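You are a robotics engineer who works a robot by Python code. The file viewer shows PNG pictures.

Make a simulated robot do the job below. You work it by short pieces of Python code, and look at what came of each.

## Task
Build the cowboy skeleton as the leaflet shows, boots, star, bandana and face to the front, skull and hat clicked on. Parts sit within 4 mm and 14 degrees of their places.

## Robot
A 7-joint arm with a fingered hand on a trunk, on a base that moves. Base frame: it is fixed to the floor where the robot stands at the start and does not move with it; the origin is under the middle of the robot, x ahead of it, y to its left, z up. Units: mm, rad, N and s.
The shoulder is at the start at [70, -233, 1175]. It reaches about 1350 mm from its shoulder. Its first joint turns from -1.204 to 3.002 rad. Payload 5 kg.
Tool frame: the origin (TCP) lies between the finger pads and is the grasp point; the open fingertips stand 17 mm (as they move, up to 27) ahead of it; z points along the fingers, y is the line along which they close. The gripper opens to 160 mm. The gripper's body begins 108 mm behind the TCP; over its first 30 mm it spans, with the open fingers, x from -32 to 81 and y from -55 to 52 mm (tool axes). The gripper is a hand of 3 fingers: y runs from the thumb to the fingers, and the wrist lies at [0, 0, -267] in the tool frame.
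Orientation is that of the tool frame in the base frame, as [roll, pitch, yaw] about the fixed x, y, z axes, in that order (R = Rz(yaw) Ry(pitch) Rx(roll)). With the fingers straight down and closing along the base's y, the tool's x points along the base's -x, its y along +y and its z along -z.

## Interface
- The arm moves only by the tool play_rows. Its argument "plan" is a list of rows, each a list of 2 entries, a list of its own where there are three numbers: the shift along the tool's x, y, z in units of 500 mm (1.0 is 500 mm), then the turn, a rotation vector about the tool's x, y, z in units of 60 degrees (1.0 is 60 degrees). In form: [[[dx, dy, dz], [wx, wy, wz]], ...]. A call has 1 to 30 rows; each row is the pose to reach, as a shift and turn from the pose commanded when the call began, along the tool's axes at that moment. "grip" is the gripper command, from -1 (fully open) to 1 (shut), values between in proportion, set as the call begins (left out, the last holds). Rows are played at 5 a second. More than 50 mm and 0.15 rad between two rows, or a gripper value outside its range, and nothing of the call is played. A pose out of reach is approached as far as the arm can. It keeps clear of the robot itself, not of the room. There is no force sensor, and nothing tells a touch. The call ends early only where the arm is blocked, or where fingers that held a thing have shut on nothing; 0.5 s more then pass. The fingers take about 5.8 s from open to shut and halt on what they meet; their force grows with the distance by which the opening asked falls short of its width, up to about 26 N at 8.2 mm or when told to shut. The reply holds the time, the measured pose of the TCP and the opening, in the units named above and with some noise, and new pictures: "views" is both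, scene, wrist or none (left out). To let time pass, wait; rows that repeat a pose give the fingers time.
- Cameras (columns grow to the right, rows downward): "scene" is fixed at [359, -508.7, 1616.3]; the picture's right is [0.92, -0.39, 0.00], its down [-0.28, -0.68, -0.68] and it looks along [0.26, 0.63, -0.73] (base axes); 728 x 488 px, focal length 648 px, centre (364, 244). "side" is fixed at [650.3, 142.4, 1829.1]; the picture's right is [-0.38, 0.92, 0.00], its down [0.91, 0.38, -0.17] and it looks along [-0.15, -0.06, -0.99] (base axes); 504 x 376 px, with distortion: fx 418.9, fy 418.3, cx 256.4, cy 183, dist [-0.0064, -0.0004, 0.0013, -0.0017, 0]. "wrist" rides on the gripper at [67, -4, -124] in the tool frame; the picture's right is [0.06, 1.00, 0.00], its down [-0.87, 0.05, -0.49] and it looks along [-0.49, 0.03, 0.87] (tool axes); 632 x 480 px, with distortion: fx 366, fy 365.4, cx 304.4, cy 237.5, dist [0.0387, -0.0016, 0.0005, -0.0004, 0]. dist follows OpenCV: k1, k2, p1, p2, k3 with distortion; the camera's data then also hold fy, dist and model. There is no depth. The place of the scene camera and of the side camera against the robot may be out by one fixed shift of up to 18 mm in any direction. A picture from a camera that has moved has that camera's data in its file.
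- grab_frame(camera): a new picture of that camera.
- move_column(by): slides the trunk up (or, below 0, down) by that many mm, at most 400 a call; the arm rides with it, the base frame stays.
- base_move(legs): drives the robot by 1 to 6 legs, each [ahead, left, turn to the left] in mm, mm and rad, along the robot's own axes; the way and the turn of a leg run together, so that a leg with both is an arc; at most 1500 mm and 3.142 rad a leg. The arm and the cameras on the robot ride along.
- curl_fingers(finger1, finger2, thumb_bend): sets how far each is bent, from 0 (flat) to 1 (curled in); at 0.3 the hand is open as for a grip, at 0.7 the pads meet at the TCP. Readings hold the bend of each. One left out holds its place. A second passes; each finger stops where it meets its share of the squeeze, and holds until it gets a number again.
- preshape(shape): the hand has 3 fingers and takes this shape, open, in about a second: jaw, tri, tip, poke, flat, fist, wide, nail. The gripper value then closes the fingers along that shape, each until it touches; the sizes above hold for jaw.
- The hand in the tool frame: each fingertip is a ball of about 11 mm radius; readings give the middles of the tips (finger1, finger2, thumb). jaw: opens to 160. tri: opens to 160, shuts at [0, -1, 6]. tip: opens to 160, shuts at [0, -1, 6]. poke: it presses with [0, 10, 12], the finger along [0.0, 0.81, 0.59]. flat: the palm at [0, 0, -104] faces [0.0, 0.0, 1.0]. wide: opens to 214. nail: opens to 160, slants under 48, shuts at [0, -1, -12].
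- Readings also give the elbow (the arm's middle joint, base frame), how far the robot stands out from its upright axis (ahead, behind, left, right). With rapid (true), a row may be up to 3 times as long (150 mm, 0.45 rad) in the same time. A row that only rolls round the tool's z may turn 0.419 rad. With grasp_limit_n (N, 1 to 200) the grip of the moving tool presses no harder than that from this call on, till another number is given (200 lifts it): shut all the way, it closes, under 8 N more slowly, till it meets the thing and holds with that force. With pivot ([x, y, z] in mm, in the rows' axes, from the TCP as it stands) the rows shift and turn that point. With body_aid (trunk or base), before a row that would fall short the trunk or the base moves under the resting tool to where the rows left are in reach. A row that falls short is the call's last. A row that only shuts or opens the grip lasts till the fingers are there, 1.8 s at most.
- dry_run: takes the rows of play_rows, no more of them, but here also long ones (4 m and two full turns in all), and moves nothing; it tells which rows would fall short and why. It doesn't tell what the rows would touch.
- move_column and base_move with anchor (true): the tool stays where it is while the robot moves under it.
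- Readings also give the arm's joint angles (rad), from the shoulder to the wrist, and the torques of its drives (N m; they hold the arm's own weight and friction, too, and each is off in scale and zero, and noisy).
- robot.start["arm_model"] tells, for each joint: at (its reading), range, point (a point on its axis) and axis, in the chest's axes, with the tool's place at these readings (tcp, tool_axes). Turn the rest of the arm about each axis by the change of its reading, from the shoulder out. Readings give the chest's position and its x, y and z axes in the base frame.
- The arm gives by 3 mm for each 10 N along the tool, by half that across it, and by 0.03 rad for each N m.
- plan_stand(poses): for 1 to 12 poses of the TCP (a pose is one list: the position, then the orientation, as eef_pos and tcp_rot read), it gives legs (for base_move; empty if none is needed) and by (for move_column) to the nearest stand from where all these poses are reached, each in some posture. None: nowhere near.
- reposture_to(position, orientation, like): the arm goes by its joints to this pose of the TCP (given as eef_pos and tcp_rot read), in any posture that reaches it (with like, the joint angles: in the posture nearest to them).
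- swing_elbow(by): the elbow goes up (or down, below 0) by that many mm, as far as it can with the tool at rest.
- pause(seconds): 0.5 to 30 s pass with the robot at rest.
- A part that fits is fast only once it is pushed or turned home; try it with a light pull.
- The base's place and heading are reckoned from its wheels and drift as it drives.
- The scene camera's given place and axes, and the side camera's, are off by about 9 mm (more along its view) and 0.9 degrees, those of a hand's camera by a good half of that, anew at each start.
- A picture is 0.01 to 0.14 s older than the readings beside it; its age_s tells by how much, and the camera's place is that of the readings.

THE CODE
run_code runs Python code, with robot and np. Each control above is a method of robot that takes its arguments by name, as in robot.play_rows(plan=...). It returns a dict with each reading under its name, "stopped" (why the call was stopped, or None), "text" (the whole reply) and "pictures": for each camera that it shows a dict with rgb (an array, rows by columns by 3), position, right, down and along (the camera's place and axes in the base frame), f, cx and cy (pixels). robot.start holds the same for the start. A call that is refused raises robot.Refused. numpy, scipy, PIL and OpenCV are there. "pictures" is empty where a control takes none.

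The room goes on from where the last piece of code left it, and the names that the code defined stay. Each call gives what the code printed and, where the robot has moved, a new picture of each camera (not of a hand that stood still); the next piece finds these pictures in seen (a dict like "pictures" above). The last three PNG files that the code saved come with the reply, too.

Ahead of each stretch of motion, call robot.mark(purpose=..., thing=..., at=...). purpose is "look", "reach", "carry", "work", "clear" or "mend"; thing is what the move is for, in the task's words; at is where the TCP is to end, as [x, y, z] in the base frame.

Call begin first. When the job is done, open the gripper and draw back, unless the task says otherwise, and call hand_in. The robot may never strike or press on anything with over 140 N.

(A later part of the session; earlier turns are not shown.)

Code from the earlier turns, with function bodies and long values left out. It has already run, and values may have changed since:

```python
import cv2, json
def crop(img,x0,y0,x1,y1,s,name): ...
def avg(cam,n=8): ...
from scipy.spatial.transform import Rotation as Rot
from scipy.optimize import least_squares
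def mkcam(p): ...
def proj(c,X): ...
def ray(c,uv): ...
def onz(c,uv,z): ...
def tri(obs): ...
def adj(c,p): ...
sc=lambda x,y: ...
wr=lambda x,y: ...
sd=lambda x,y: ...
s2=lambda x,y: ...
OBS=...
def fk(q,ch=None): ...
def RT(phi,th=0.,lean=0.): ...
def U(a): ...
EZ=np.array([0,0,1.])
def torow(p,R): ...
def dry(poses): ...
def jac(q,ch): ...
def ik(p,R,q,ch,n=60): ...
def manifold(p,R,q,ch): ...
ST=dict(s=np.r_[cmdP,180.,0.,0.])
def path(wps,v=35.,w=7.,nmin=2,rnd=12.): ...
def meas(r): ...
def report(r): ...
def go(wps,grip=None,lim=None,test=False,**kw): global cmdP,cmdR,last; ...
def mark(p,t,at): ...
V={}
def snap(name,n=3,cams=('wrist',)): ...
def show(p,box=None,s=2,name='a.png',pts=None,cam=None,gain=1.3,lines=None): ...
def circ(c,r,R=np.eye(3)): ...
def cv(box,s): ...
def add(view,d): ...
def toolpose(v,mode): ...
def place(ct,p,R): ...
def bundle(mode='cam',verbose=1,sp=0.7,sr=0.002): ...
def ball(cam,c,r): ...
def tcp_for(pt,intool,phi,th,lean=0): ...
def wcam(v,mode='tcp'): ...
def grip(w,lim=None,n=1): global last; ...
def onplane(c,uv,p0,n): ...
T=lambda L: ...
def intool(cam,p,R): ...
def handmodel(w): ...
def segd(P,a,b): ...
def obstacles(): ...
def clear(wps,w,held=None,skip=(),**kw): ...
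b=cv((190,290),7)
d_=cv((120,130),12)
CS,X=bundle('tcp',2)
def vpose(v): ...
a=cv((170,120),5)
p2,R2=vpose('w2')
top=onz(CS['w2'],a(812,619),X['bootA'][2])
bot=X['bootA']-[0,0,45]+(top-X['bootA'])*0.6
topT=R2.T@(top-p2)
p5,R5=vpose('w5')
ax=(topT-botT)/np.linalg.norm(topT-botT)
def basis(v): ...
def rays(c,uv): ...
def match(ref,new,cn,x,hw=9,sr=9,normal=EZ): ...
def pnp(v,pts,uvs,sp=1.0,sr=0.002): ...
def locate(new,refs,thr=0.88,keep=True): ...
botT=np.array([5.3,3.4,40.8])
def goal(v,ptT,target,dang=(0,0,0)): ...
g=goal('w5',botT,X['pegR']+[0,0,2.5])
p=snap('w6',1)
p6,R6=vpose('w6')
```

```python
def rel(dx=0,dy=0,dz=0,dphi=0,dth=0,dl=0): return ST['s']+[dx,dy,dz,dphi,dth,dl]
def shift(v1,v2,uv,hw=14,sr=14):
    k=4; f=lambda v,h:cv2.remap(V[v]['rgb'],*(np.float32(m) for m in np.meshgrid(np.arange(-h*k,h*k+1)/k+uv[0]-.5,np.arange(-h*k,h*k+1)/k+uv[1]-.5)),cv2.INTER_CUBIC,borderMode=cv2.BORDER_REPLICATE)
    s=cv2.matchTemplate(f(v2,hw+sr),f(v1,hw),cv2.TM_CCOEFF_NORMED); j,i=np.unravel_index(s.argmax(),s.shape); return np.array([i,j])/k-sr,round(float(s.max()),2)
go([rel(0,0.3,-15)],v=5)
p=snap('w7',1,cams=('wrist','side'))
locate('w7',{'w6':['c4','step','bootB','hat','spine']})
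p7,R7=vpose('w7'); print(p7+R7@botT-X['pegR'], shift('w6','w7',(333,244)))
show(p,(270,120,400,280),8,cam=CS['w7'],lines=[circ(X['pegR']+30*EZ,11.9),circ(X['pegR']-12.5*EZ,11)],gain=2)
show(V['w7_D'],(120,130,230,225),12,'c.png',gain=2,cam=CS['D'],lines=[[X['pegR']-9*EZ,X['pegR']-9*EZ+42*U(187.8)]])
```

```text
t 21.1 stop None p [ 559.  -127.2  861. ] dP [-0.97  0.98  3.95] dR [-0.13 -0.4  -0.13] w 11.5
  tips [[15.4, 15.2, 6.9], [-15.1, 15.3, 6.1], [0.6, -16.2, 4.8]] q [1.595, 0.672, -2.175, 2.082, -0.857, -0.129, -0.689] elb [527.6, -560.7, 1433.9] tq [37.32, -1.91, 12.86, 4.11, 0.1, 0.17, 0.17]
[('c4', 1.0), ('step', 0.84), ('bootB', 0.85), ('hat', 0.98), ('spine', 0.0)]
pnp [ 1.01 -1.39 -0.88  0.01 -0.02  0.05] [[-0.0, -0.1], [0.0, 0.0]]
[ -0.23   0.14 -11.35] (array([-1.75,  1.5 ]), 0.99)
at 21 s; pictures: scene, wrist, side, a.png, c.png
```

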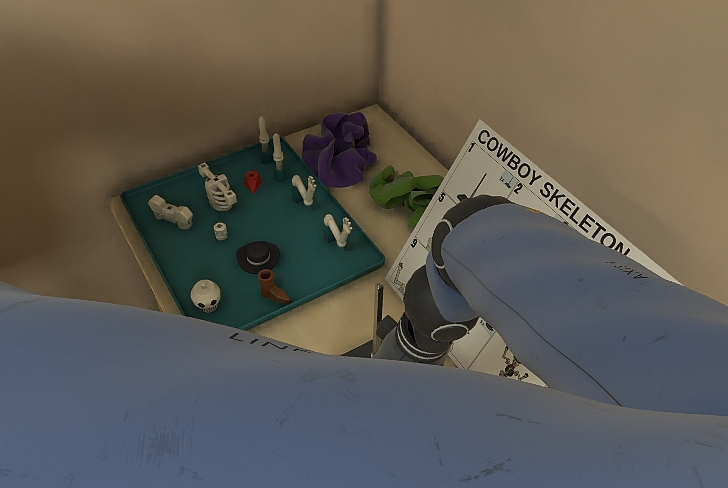

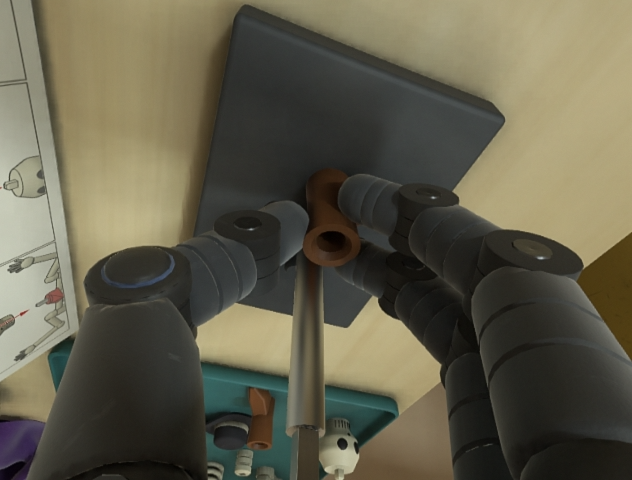

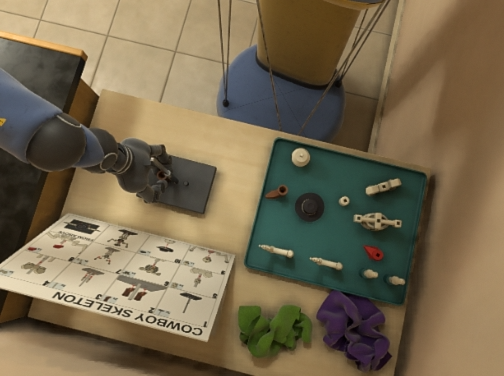

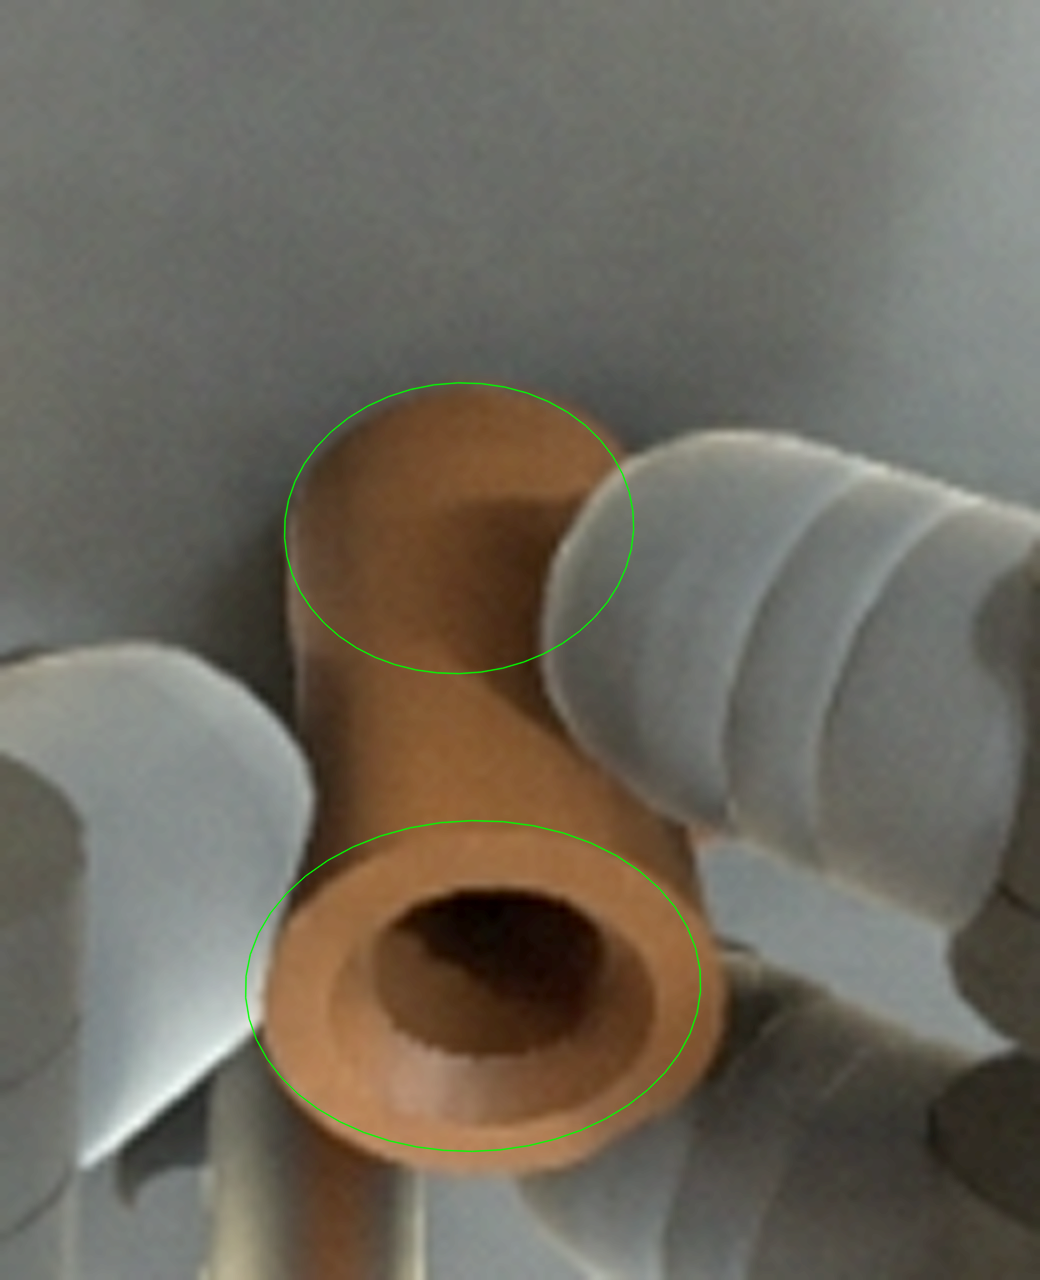

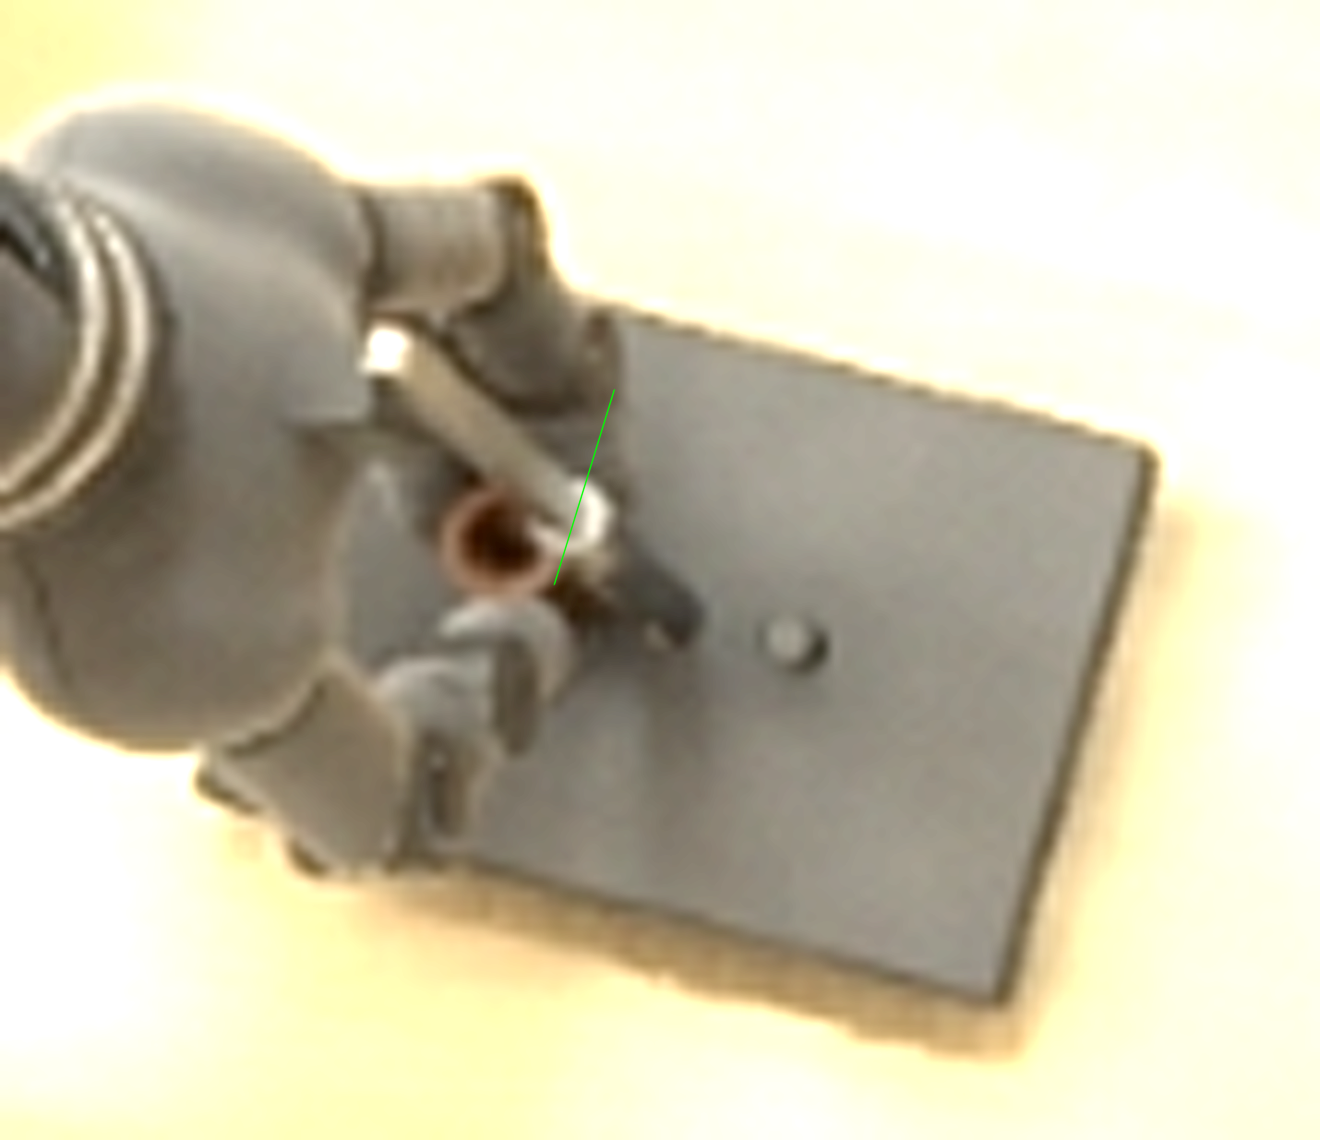

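```python
mark('clear','boot',rel(5,-25,40))
grip(40)
p=snap('w8',1)
locate('w8',{'w6':['c4','step','bootB','hat','spine']},keep=False)
def bootlines(base,az):
    f=U(az);l=U(az+90)
    return [circ(base,11),circ(base+42.5*EZ,11.9),[base+10*f+10*l,base+26*f+10*l,base+43*f+3*l,base+43*f-3*l,base+26*f-10*l,base+10*f-10*l]]
show(p,(250,120,430,280),8,cam=CS['w8'],lines=bootlines(X['pegR']-12*EZ,187.8),gain=2)
show(V['w2'],(250,120,430,280),8,'b.png',cam=CS['w2'],lines=bootlines(X['bootA']-42.5*EZ,103.2),gain=2)
for v in ['w5','w6','w7','w8']: print(v,[ (toolpose(v,m)[0]-vpose(v)[0]).round(1).tolist() for m in ('tcp','cam','cmd')])
```

```text
t 22.3 stop None p [ 559.4 -128.   859.4] dP [-0.57  0.18  2.35] dR [-0.17 -0.3  -0.11] w 39.2
  tips [[15.0, 30.1, 6.3], [-14.6, 31.8, 5.5], [1.0, -31.6, 4.5]] q [1.592, 0.672, -2.176, 2.08, -0.857, -0.129, -0.691] elb [529.8, -559.6, 1432.0] tq [39.28, -1.06, 14.9, 4.26, 0.8, 0.08, 0.06]
  bend [0.6, 0.6, 0.6]
[('c4', 1.0), ('step', 0.81), ('bootB', 0.85), ('hat', 0.98), ('spine', 0.0)]
pnp [ 0.8  -0.4  -1.07 -0.   -0.02  0.06] [[-0.1, -0.1], [0.1, -0.0]]
w5 [[-0.1, 0.1, 0.1], [0.0, 0.7, 1.7], [-0.4, 0.2, -1.9]]
w6 [[0.1, 0.2, -0.1], [0.2, 1.5, -0.7], [-0.3, 0.4, -1.9]]
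w7 [[-1.0, 1.4, 0.9], [-1.3, 1.7, -0.3], [-0.0, 0.4, -3.1]]
w8 [[-0.8, 0.4, 1.1], [-0.7, 0.5, -0.2], [-0.2, 0.2, -1.3]]
at 22 s; pictures: scene, wrist, side, a.png, b.png
```

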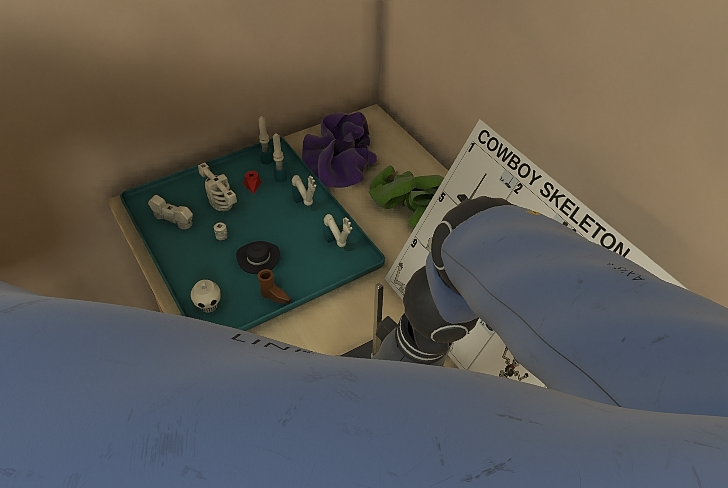

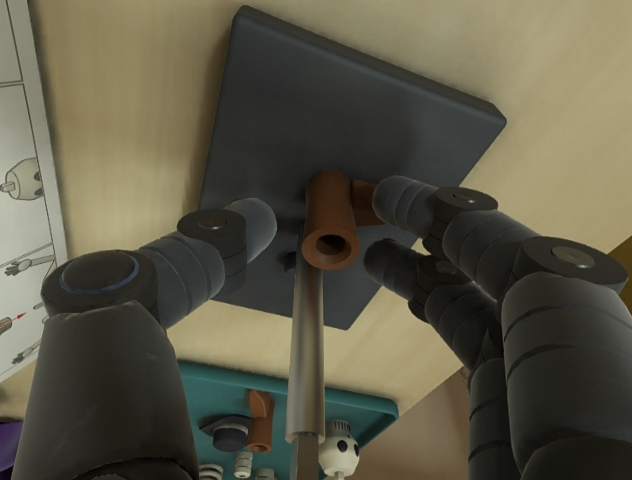

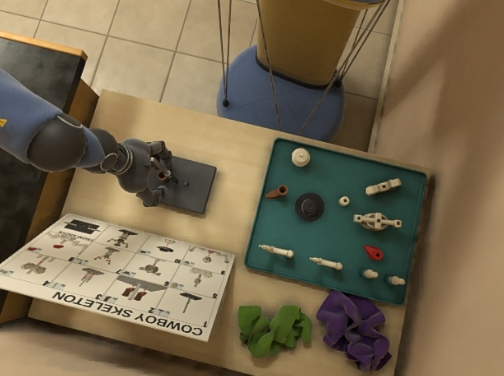

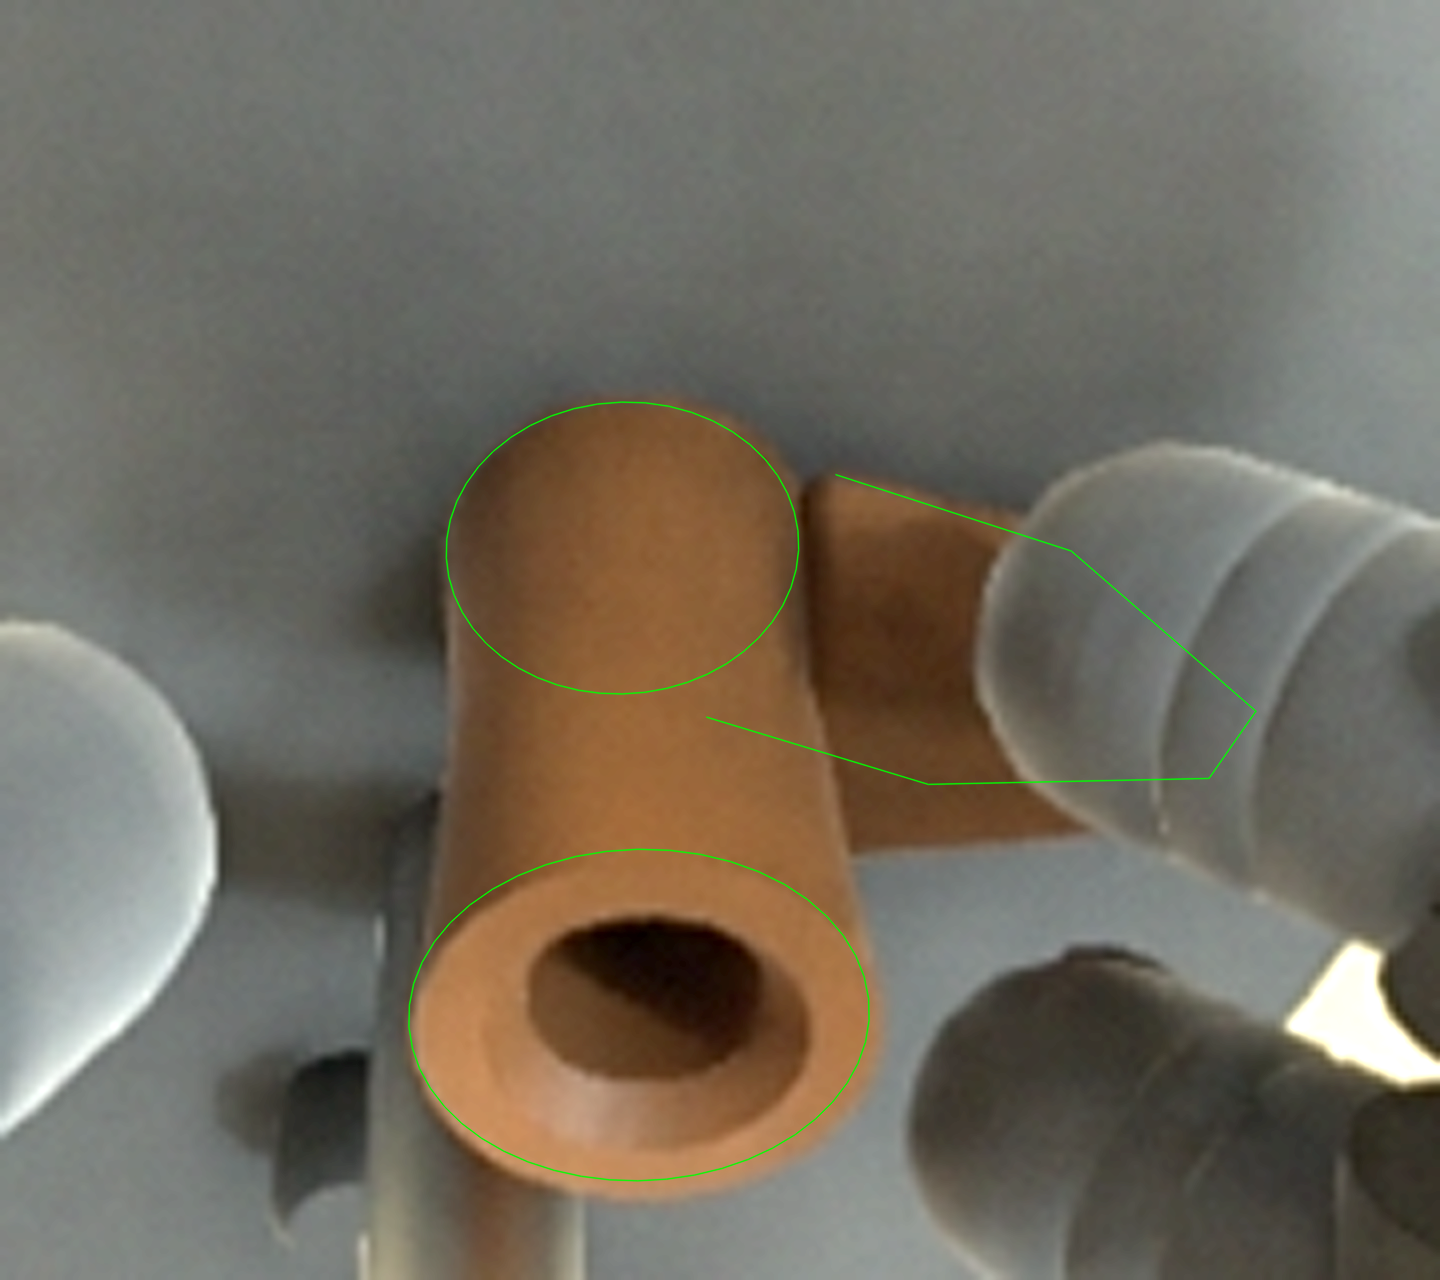

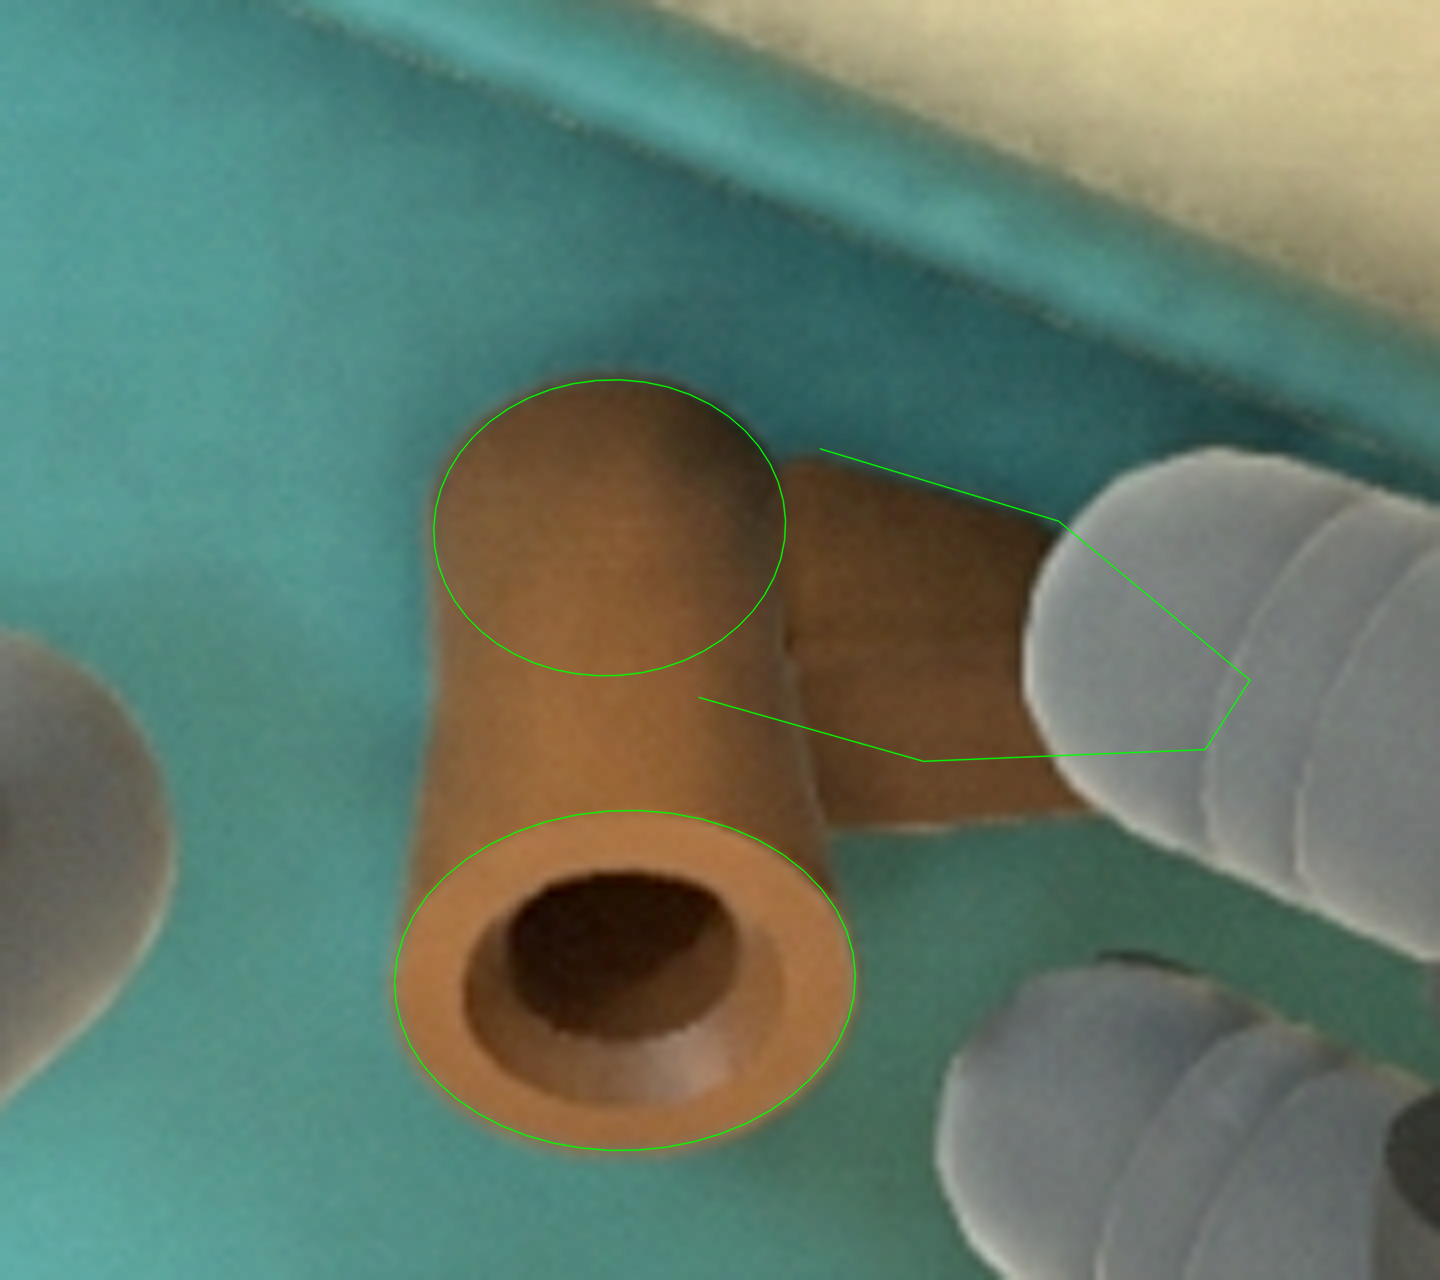

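```python
OFF=np.array([0.3,-0.3,1.6]); _tp=toolpose
def toolpose(v,mode):
    if mode=='best': return V[v]['state'][:3]+V[v].get('off',OFF),meas(V[v]['r'])[1]
    return _tp(v,mode)
def wcam(v,mode='best'): return place(CS['T'],*toolpose(v,mode))
def pnp(v,pts,uvs,sp=0.7,sr=0.0015):
    p,R=toolpose(v,'best'); f=lambda e:place(CS['T'],p+e[:3],Rot.from_rotvec(e[3:]).as_matrix()@R)
    sig=np.r_[[sp]*3,[sr]*3]
    s=least_squares(lambda e:np.r_[e/sig,(proj(f(e),np.array(pts))-np.array(uvs)).ravel()/0.4],np.zeros(6),x_scale=sig,loss='soft_l1',f_scale=2)
    CS[v]=f(s.x); print('pnp',s.x*[1,1,1,57.3,57.3,57.3],(proj(CS[v],np.array(pts))-np.array(uvs)).round(1).tolist())
def tcp_for(pt,intool,phi,th,lean=0): return np.r_[np.array(pt,float)-RT(phi,th,lean)@np.array(intool,float)-OFF,phi,th,lean]
for n in OBS: OBS[n].pop('w7',None)
_=bundle('best',1,sp=0.5,sr=0.001)
g=tcp_for(X['bootB']-[0,0,8],[0,4,6],235,13); print(g)
up=lambda g,d:np.array(g,float)+[0,0,d,0,0,0]
wps=[rel(3,-10,28),[548,-180,905,290,13],[450,-155,920,275,13],[430,0,925,245,13],up(g,55),up(g,30)]
clear(wps,40,v=32,rnd=15)
h=tcp_for(X['pegL']+[0,0,33],botT,115,13)
go(wps+[g,up(g,60),[520,20,910,140,13],h,up(h,-45)],test=True,v=32,rnd=15)
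```

```text
best cost 33.01547885940096
  S [-1.27 -1.62  1.28 -0.12  0.54  0.02]
  D [ 3.59 -8.66  4.    0.11  0.17 -0.14]
  T [ -6.8   -2.89 -11.04  -0.19  -0.39  -0.47]
  W0 [0.14 0.24 0.04 0.   0.01 0.03]
  w1 [ 0.4   0.09 -0.04  0.01 -0.02 -0.02]
  w2 [-0.11  0.07  0.09  0.   -0.    0.02]
  w4 [-0.51 -0.38 -0.5  -0.01  0.04 -0.  ]
  w5 [ 0.14  0.01  0.21  0.02  0.   -0.02]
  w6 [-0.06 -0.04  0.15  0.01  0.    0.01]
tips [[-0.9, 0.7], [-0.7, -0.8], [0.0, 0.3]]
[478.06 142.86 841.68 235.    13.     0.  ]
{'rod': (np.float64(4.2), 0.0, [-45.0, 5.0, -127.0]), 'post': (np.float64(20.1), 0.0, [-15.0, 31.0, 6.0])}
40 rows
every row is in reach
fingertips at the last pose, as now bent (base frame): [[564.0, -48.0, 851.0], [578.0, -74.0, 858.0], [514.0, -87.0, 856.0]]
at 22 s; pictures: scene, wrist, side
```

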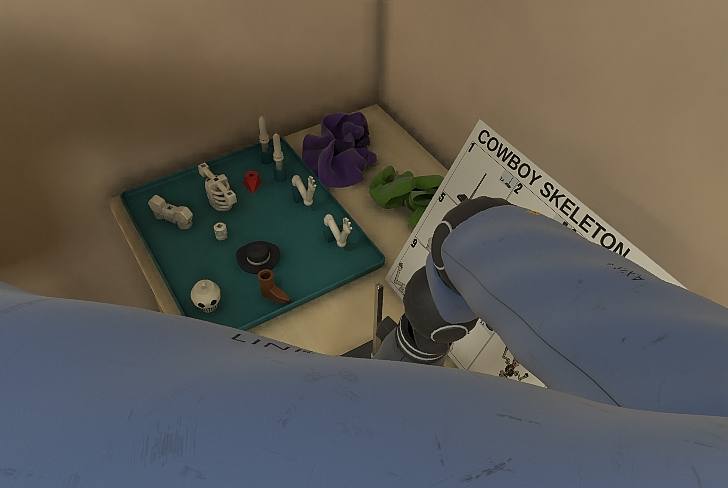

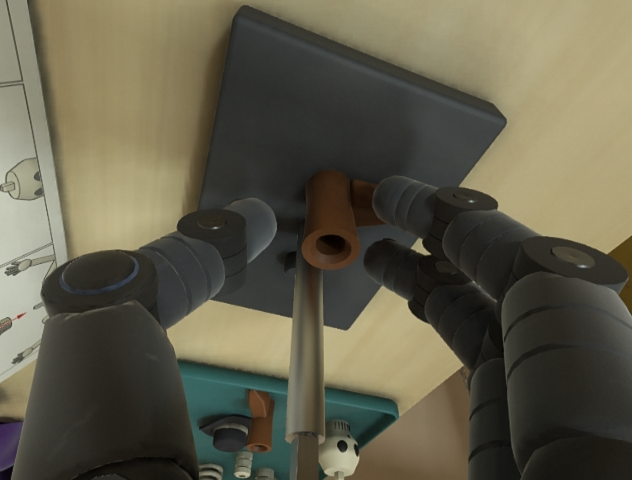

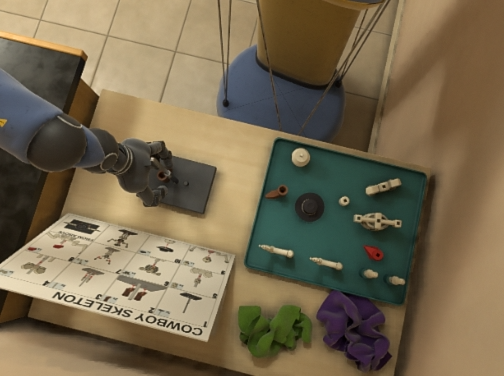

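```python
mark('reach','boot',g)
go(wps,v=30,rnd=15)
p=snap('w9',1,cams=('wrist','side','scene'))
show(p,None,2.5,cam=wcam('w9'),pts=list(X.values()),lines=bootlines(X['bootB']-42.5*EZ,307.6),gain=1.2)
show(V['w9_D'],(120,130,230,225),10,'c.png',gain=2,cam=CS['D'],lines=bootlines(X['pegR']-12*EZ,187.8))
```

```text
t 26.6 stop None p [476.8 144.2 873.1] dP [-1.26  1.34  1.42] dR [ 0.12  0.16 -0.26] w 39.5
  tips [[15.0, 30.1, 6.3], [-14.6, 31.8, 5.5], [1.0, -31.6, 4.5]] q [1.503, 0.113, -2.049, 2.119, -1.045, -0.494, 0.953] elb [626.6, -265.5, 1390.3] tq [40.37, -1.39, 16.85, 5.04, 0.48, -0.45, 0.14]
at 27 s; pictures: scene, wrist, side, a.png, c.png
```

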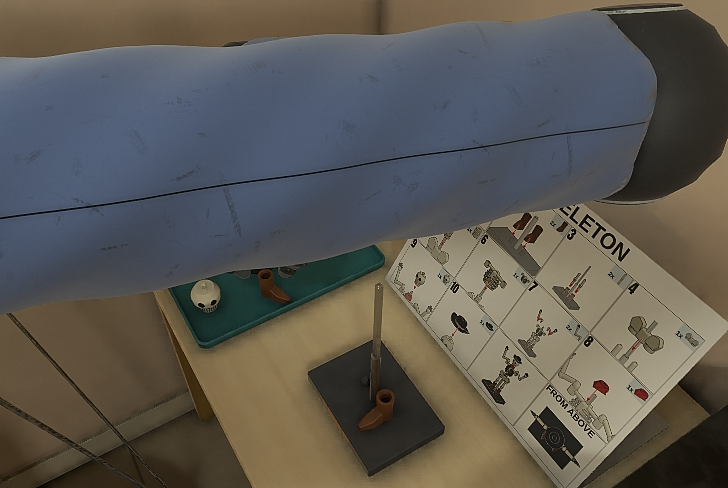

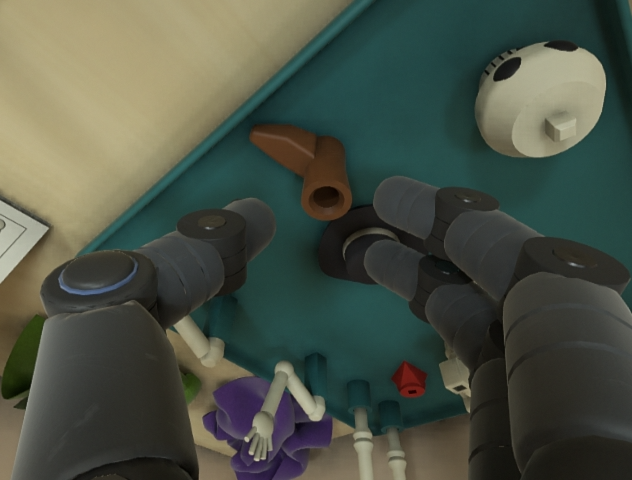

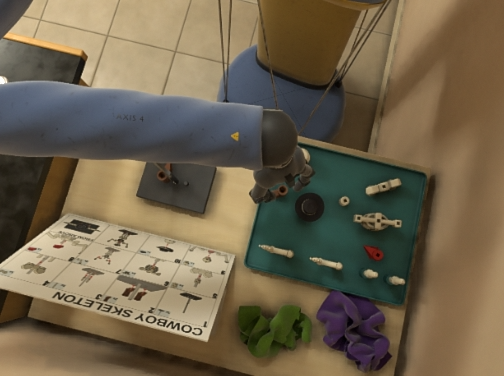

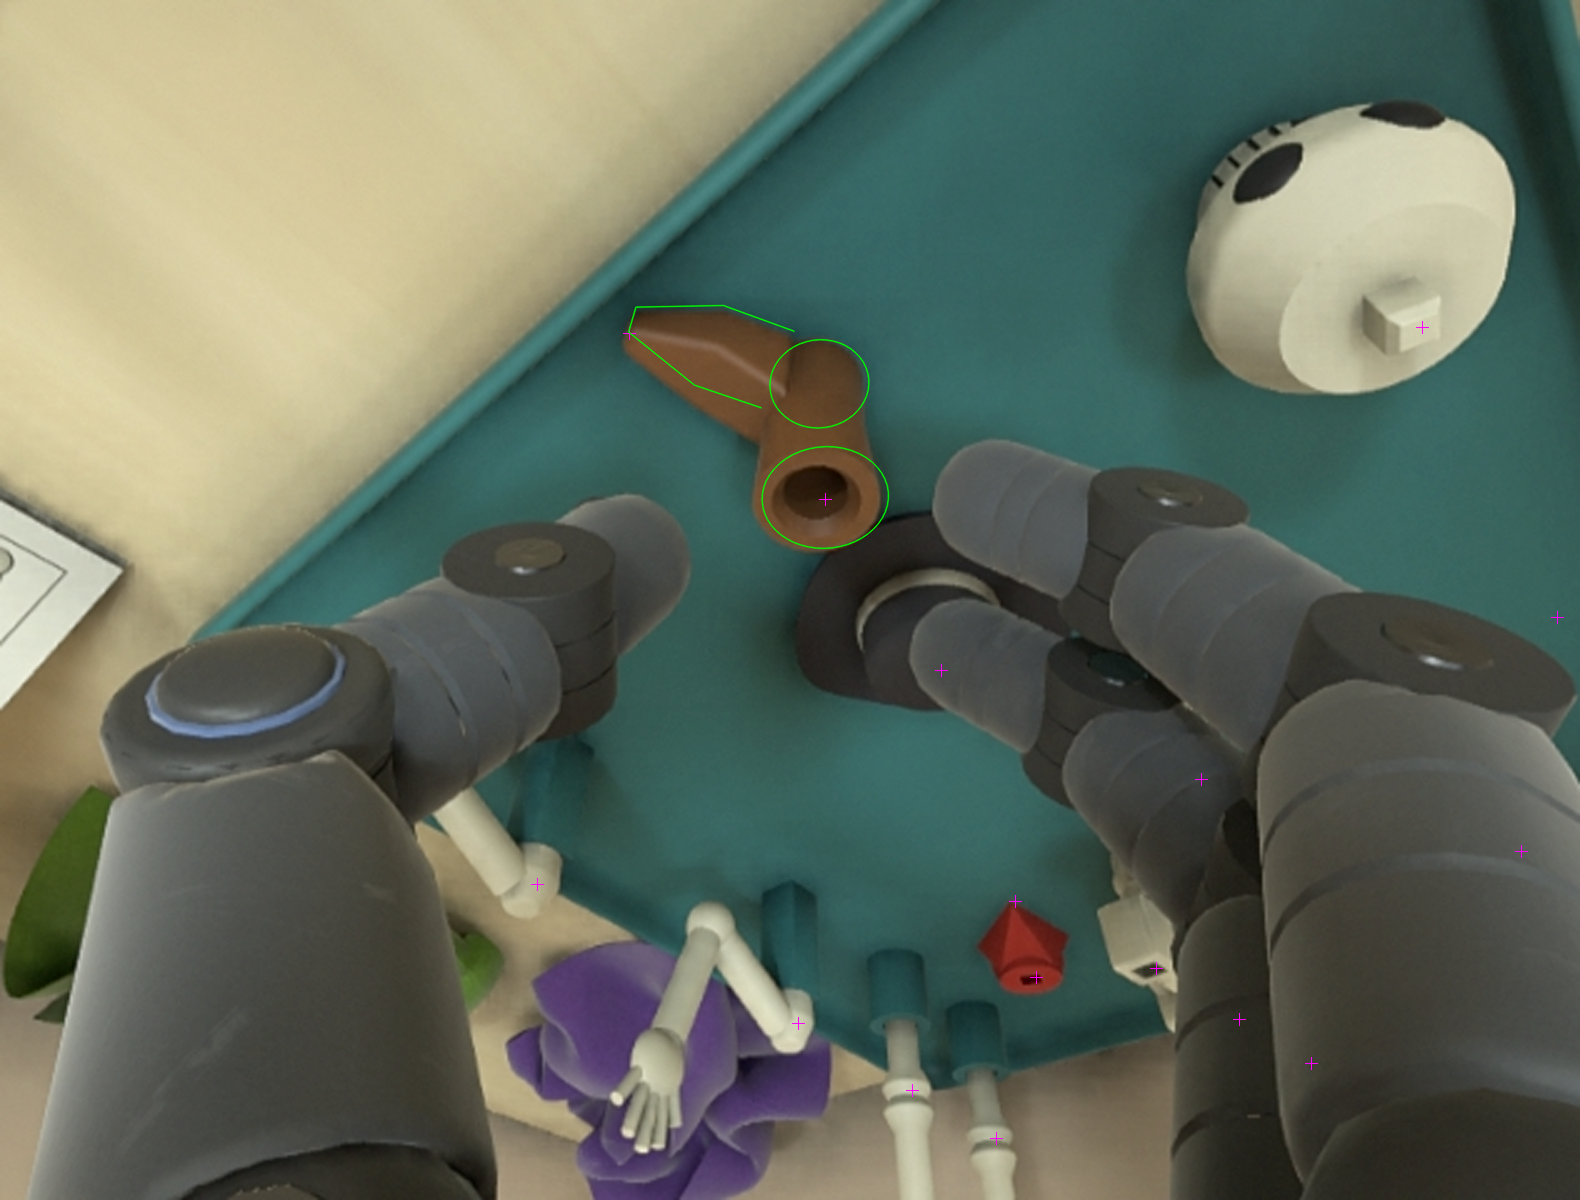

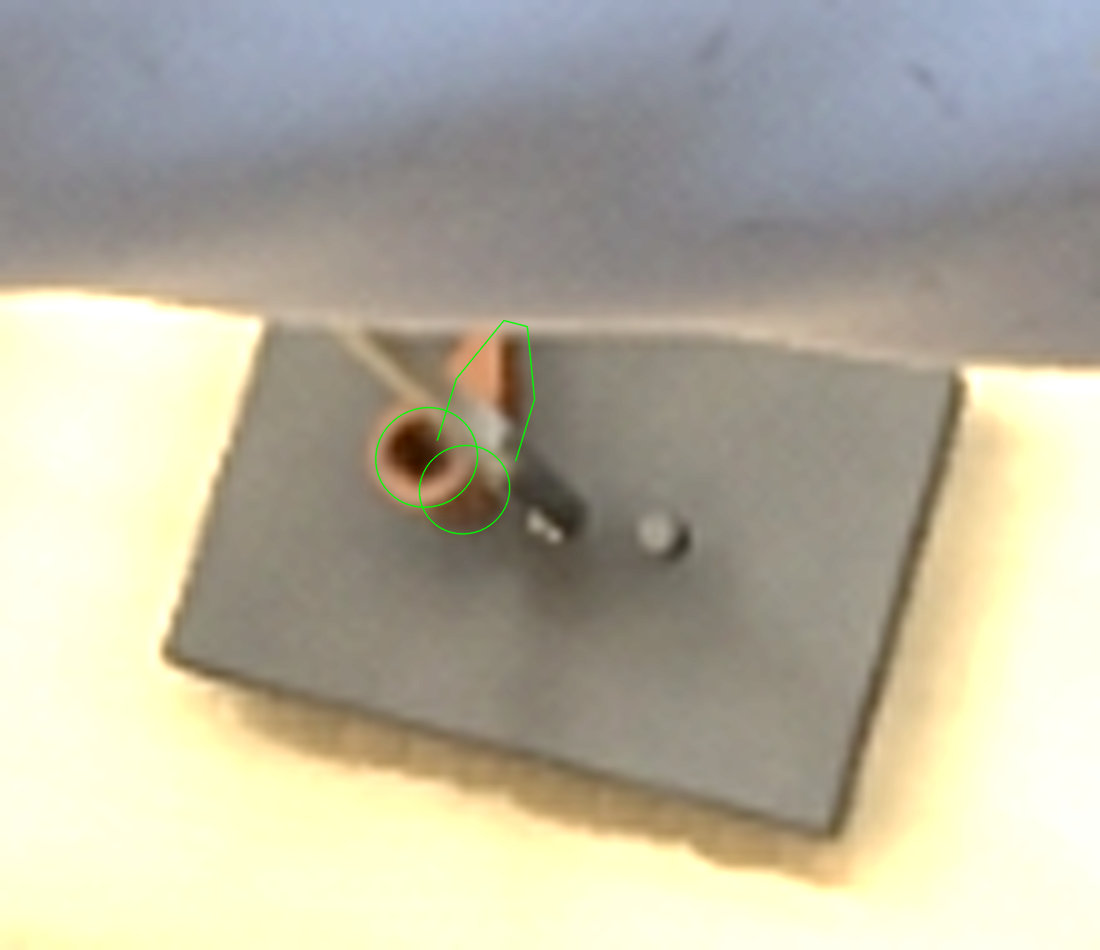

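```python
a=cv((0,0),2.5)
add('w9',dict(bootB=a(816,503),skull=a(1416,331),band=a(1031,980),bandtip=a(1012,903),ribm=a(1150,970),knee2=a(908,1092),knee1=a(990,1140)))
def toolpose(v,mode):
    if mode=='best': return 0.5*(V[v]['state'][:3]+OFF)+0.3*_tp(v,'tcp')[0]+0.2*_tp(v,'cam')[0],meas(V[v]['r'])[1]
    return _tp(v,mode)
CS,X=bundle('best',1,sp=0.6,sr=0.0015)
g=goal('w9',np.array([0,4,6.]),X['bootB']-[0,0,8]); print(g,X['bootB'])
go([g],v=12)
snap('w10',1)
grip(0,9)
p=snap('w11',1)
locate('w10',{'w9':['bootB','skull','band','ribm']})
CS['w11']=CS['w10']
show(V['w10'],(230,120,410,280),7,cam=CS['w10'],lines=bootlines(X['bootB']-42.5*EZ,307.6),gain=2)
show(V['w11'],(230,120,410,280),7,'b.png',cam=CS['w10'],lines=bootlines(X['bootB']-42.5*EZ,307.6),gain=2)
uv=proj(CS['w10'],X['bootB'])[0]; print(uv,shift('w10','w11',uv))
```

```text
best cost 34.140945900818664
  S [-1.78 -2.96  1.22 -0.19  0.55  0.04]
  D [ 4.86 -7.96  4.    0.14  0.14 -0.12]
  T [ -6.83  -2.76 -10.81  -0.14  -0.35  -0.45]
  W0 [ 0.21  0.16  0.29 -0.02 -0.    0.05]
  w1 [ 0.46 -0.13  0.19  0.01 -0.06 -0.03]
  w2 [ 0.1   0.23  0.13 -0.    0.01  0.02]
  w4 [-0.53 -0.13 -0.74 -0.01  0.07 -0.  ]
  w5 [ 0.24  0.07 -0.06  0.01 -0.01 -0.05]
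  w6 [-0.03 -0.12  0.21  0.01  0.01 -0.  ]
  w9 [-0.44 -0.1  -0.12  0.01  0.    0.03]
tips [[-0.9, 0.7], [-0.8, -0.8], [-0.3, 0.4]]
[479.31 141.84 842.91 235.    13.     0.  ] [476.31 145.72 846.38]
t 27.8 stop None p [477.7 141.7 844.6] dP [-1.61 -0.14  1.69] dR [ 0.09  0.11 -0.27] w 39.5
  tips [[15.0, 30.1, 6.3], [-14.6, 31.8, 5.5], [1.0, -31.6, 4.5]] q [1.468, 0.115, -2.082, 2.082, -1.005, -0.524, 0.904] elb [628.4, -263.0, 1368.8] tq [40.68, -1.47, 16.33, 4.97, 0.75, -0.52, 0.15]
t 29.6 stop None p [477.8 141.8 844.9] dP [-1.51 -0.04  1.99] dR [ 0.12  0.16 -0.26] w 12.8
  tips [[15.6, 18.9, 6.3], [-15.4, 18.3, 6.7], [-0.2, -15.0, 4.3]] q [1.468, 0.115, -2.082, 2.082, -1.005, -0.524, 0.904] elb [628.4, -263.0, 1368.8] tq [39.07, -2.25, 16.05, 4.79, 0.64, -0.38, 0.19]
  bend [0.66, 0.66, 0.68]
[('bootB', 0.97), ('skull', 0.89), ('band', 0.98), ('ribm', 0.23)]
pnp [-0.11  0.45 -0.03 -0.03 -0.01 -0.13] [[0.2, 0.1], [0.0, -0.1], [-0.6, -0.0]]
[332.18 243.24] (array([ 5.75, -1.  ]), 0.98)
at 30 s; pictures: scene, wrist, side, a.png, b.png
```

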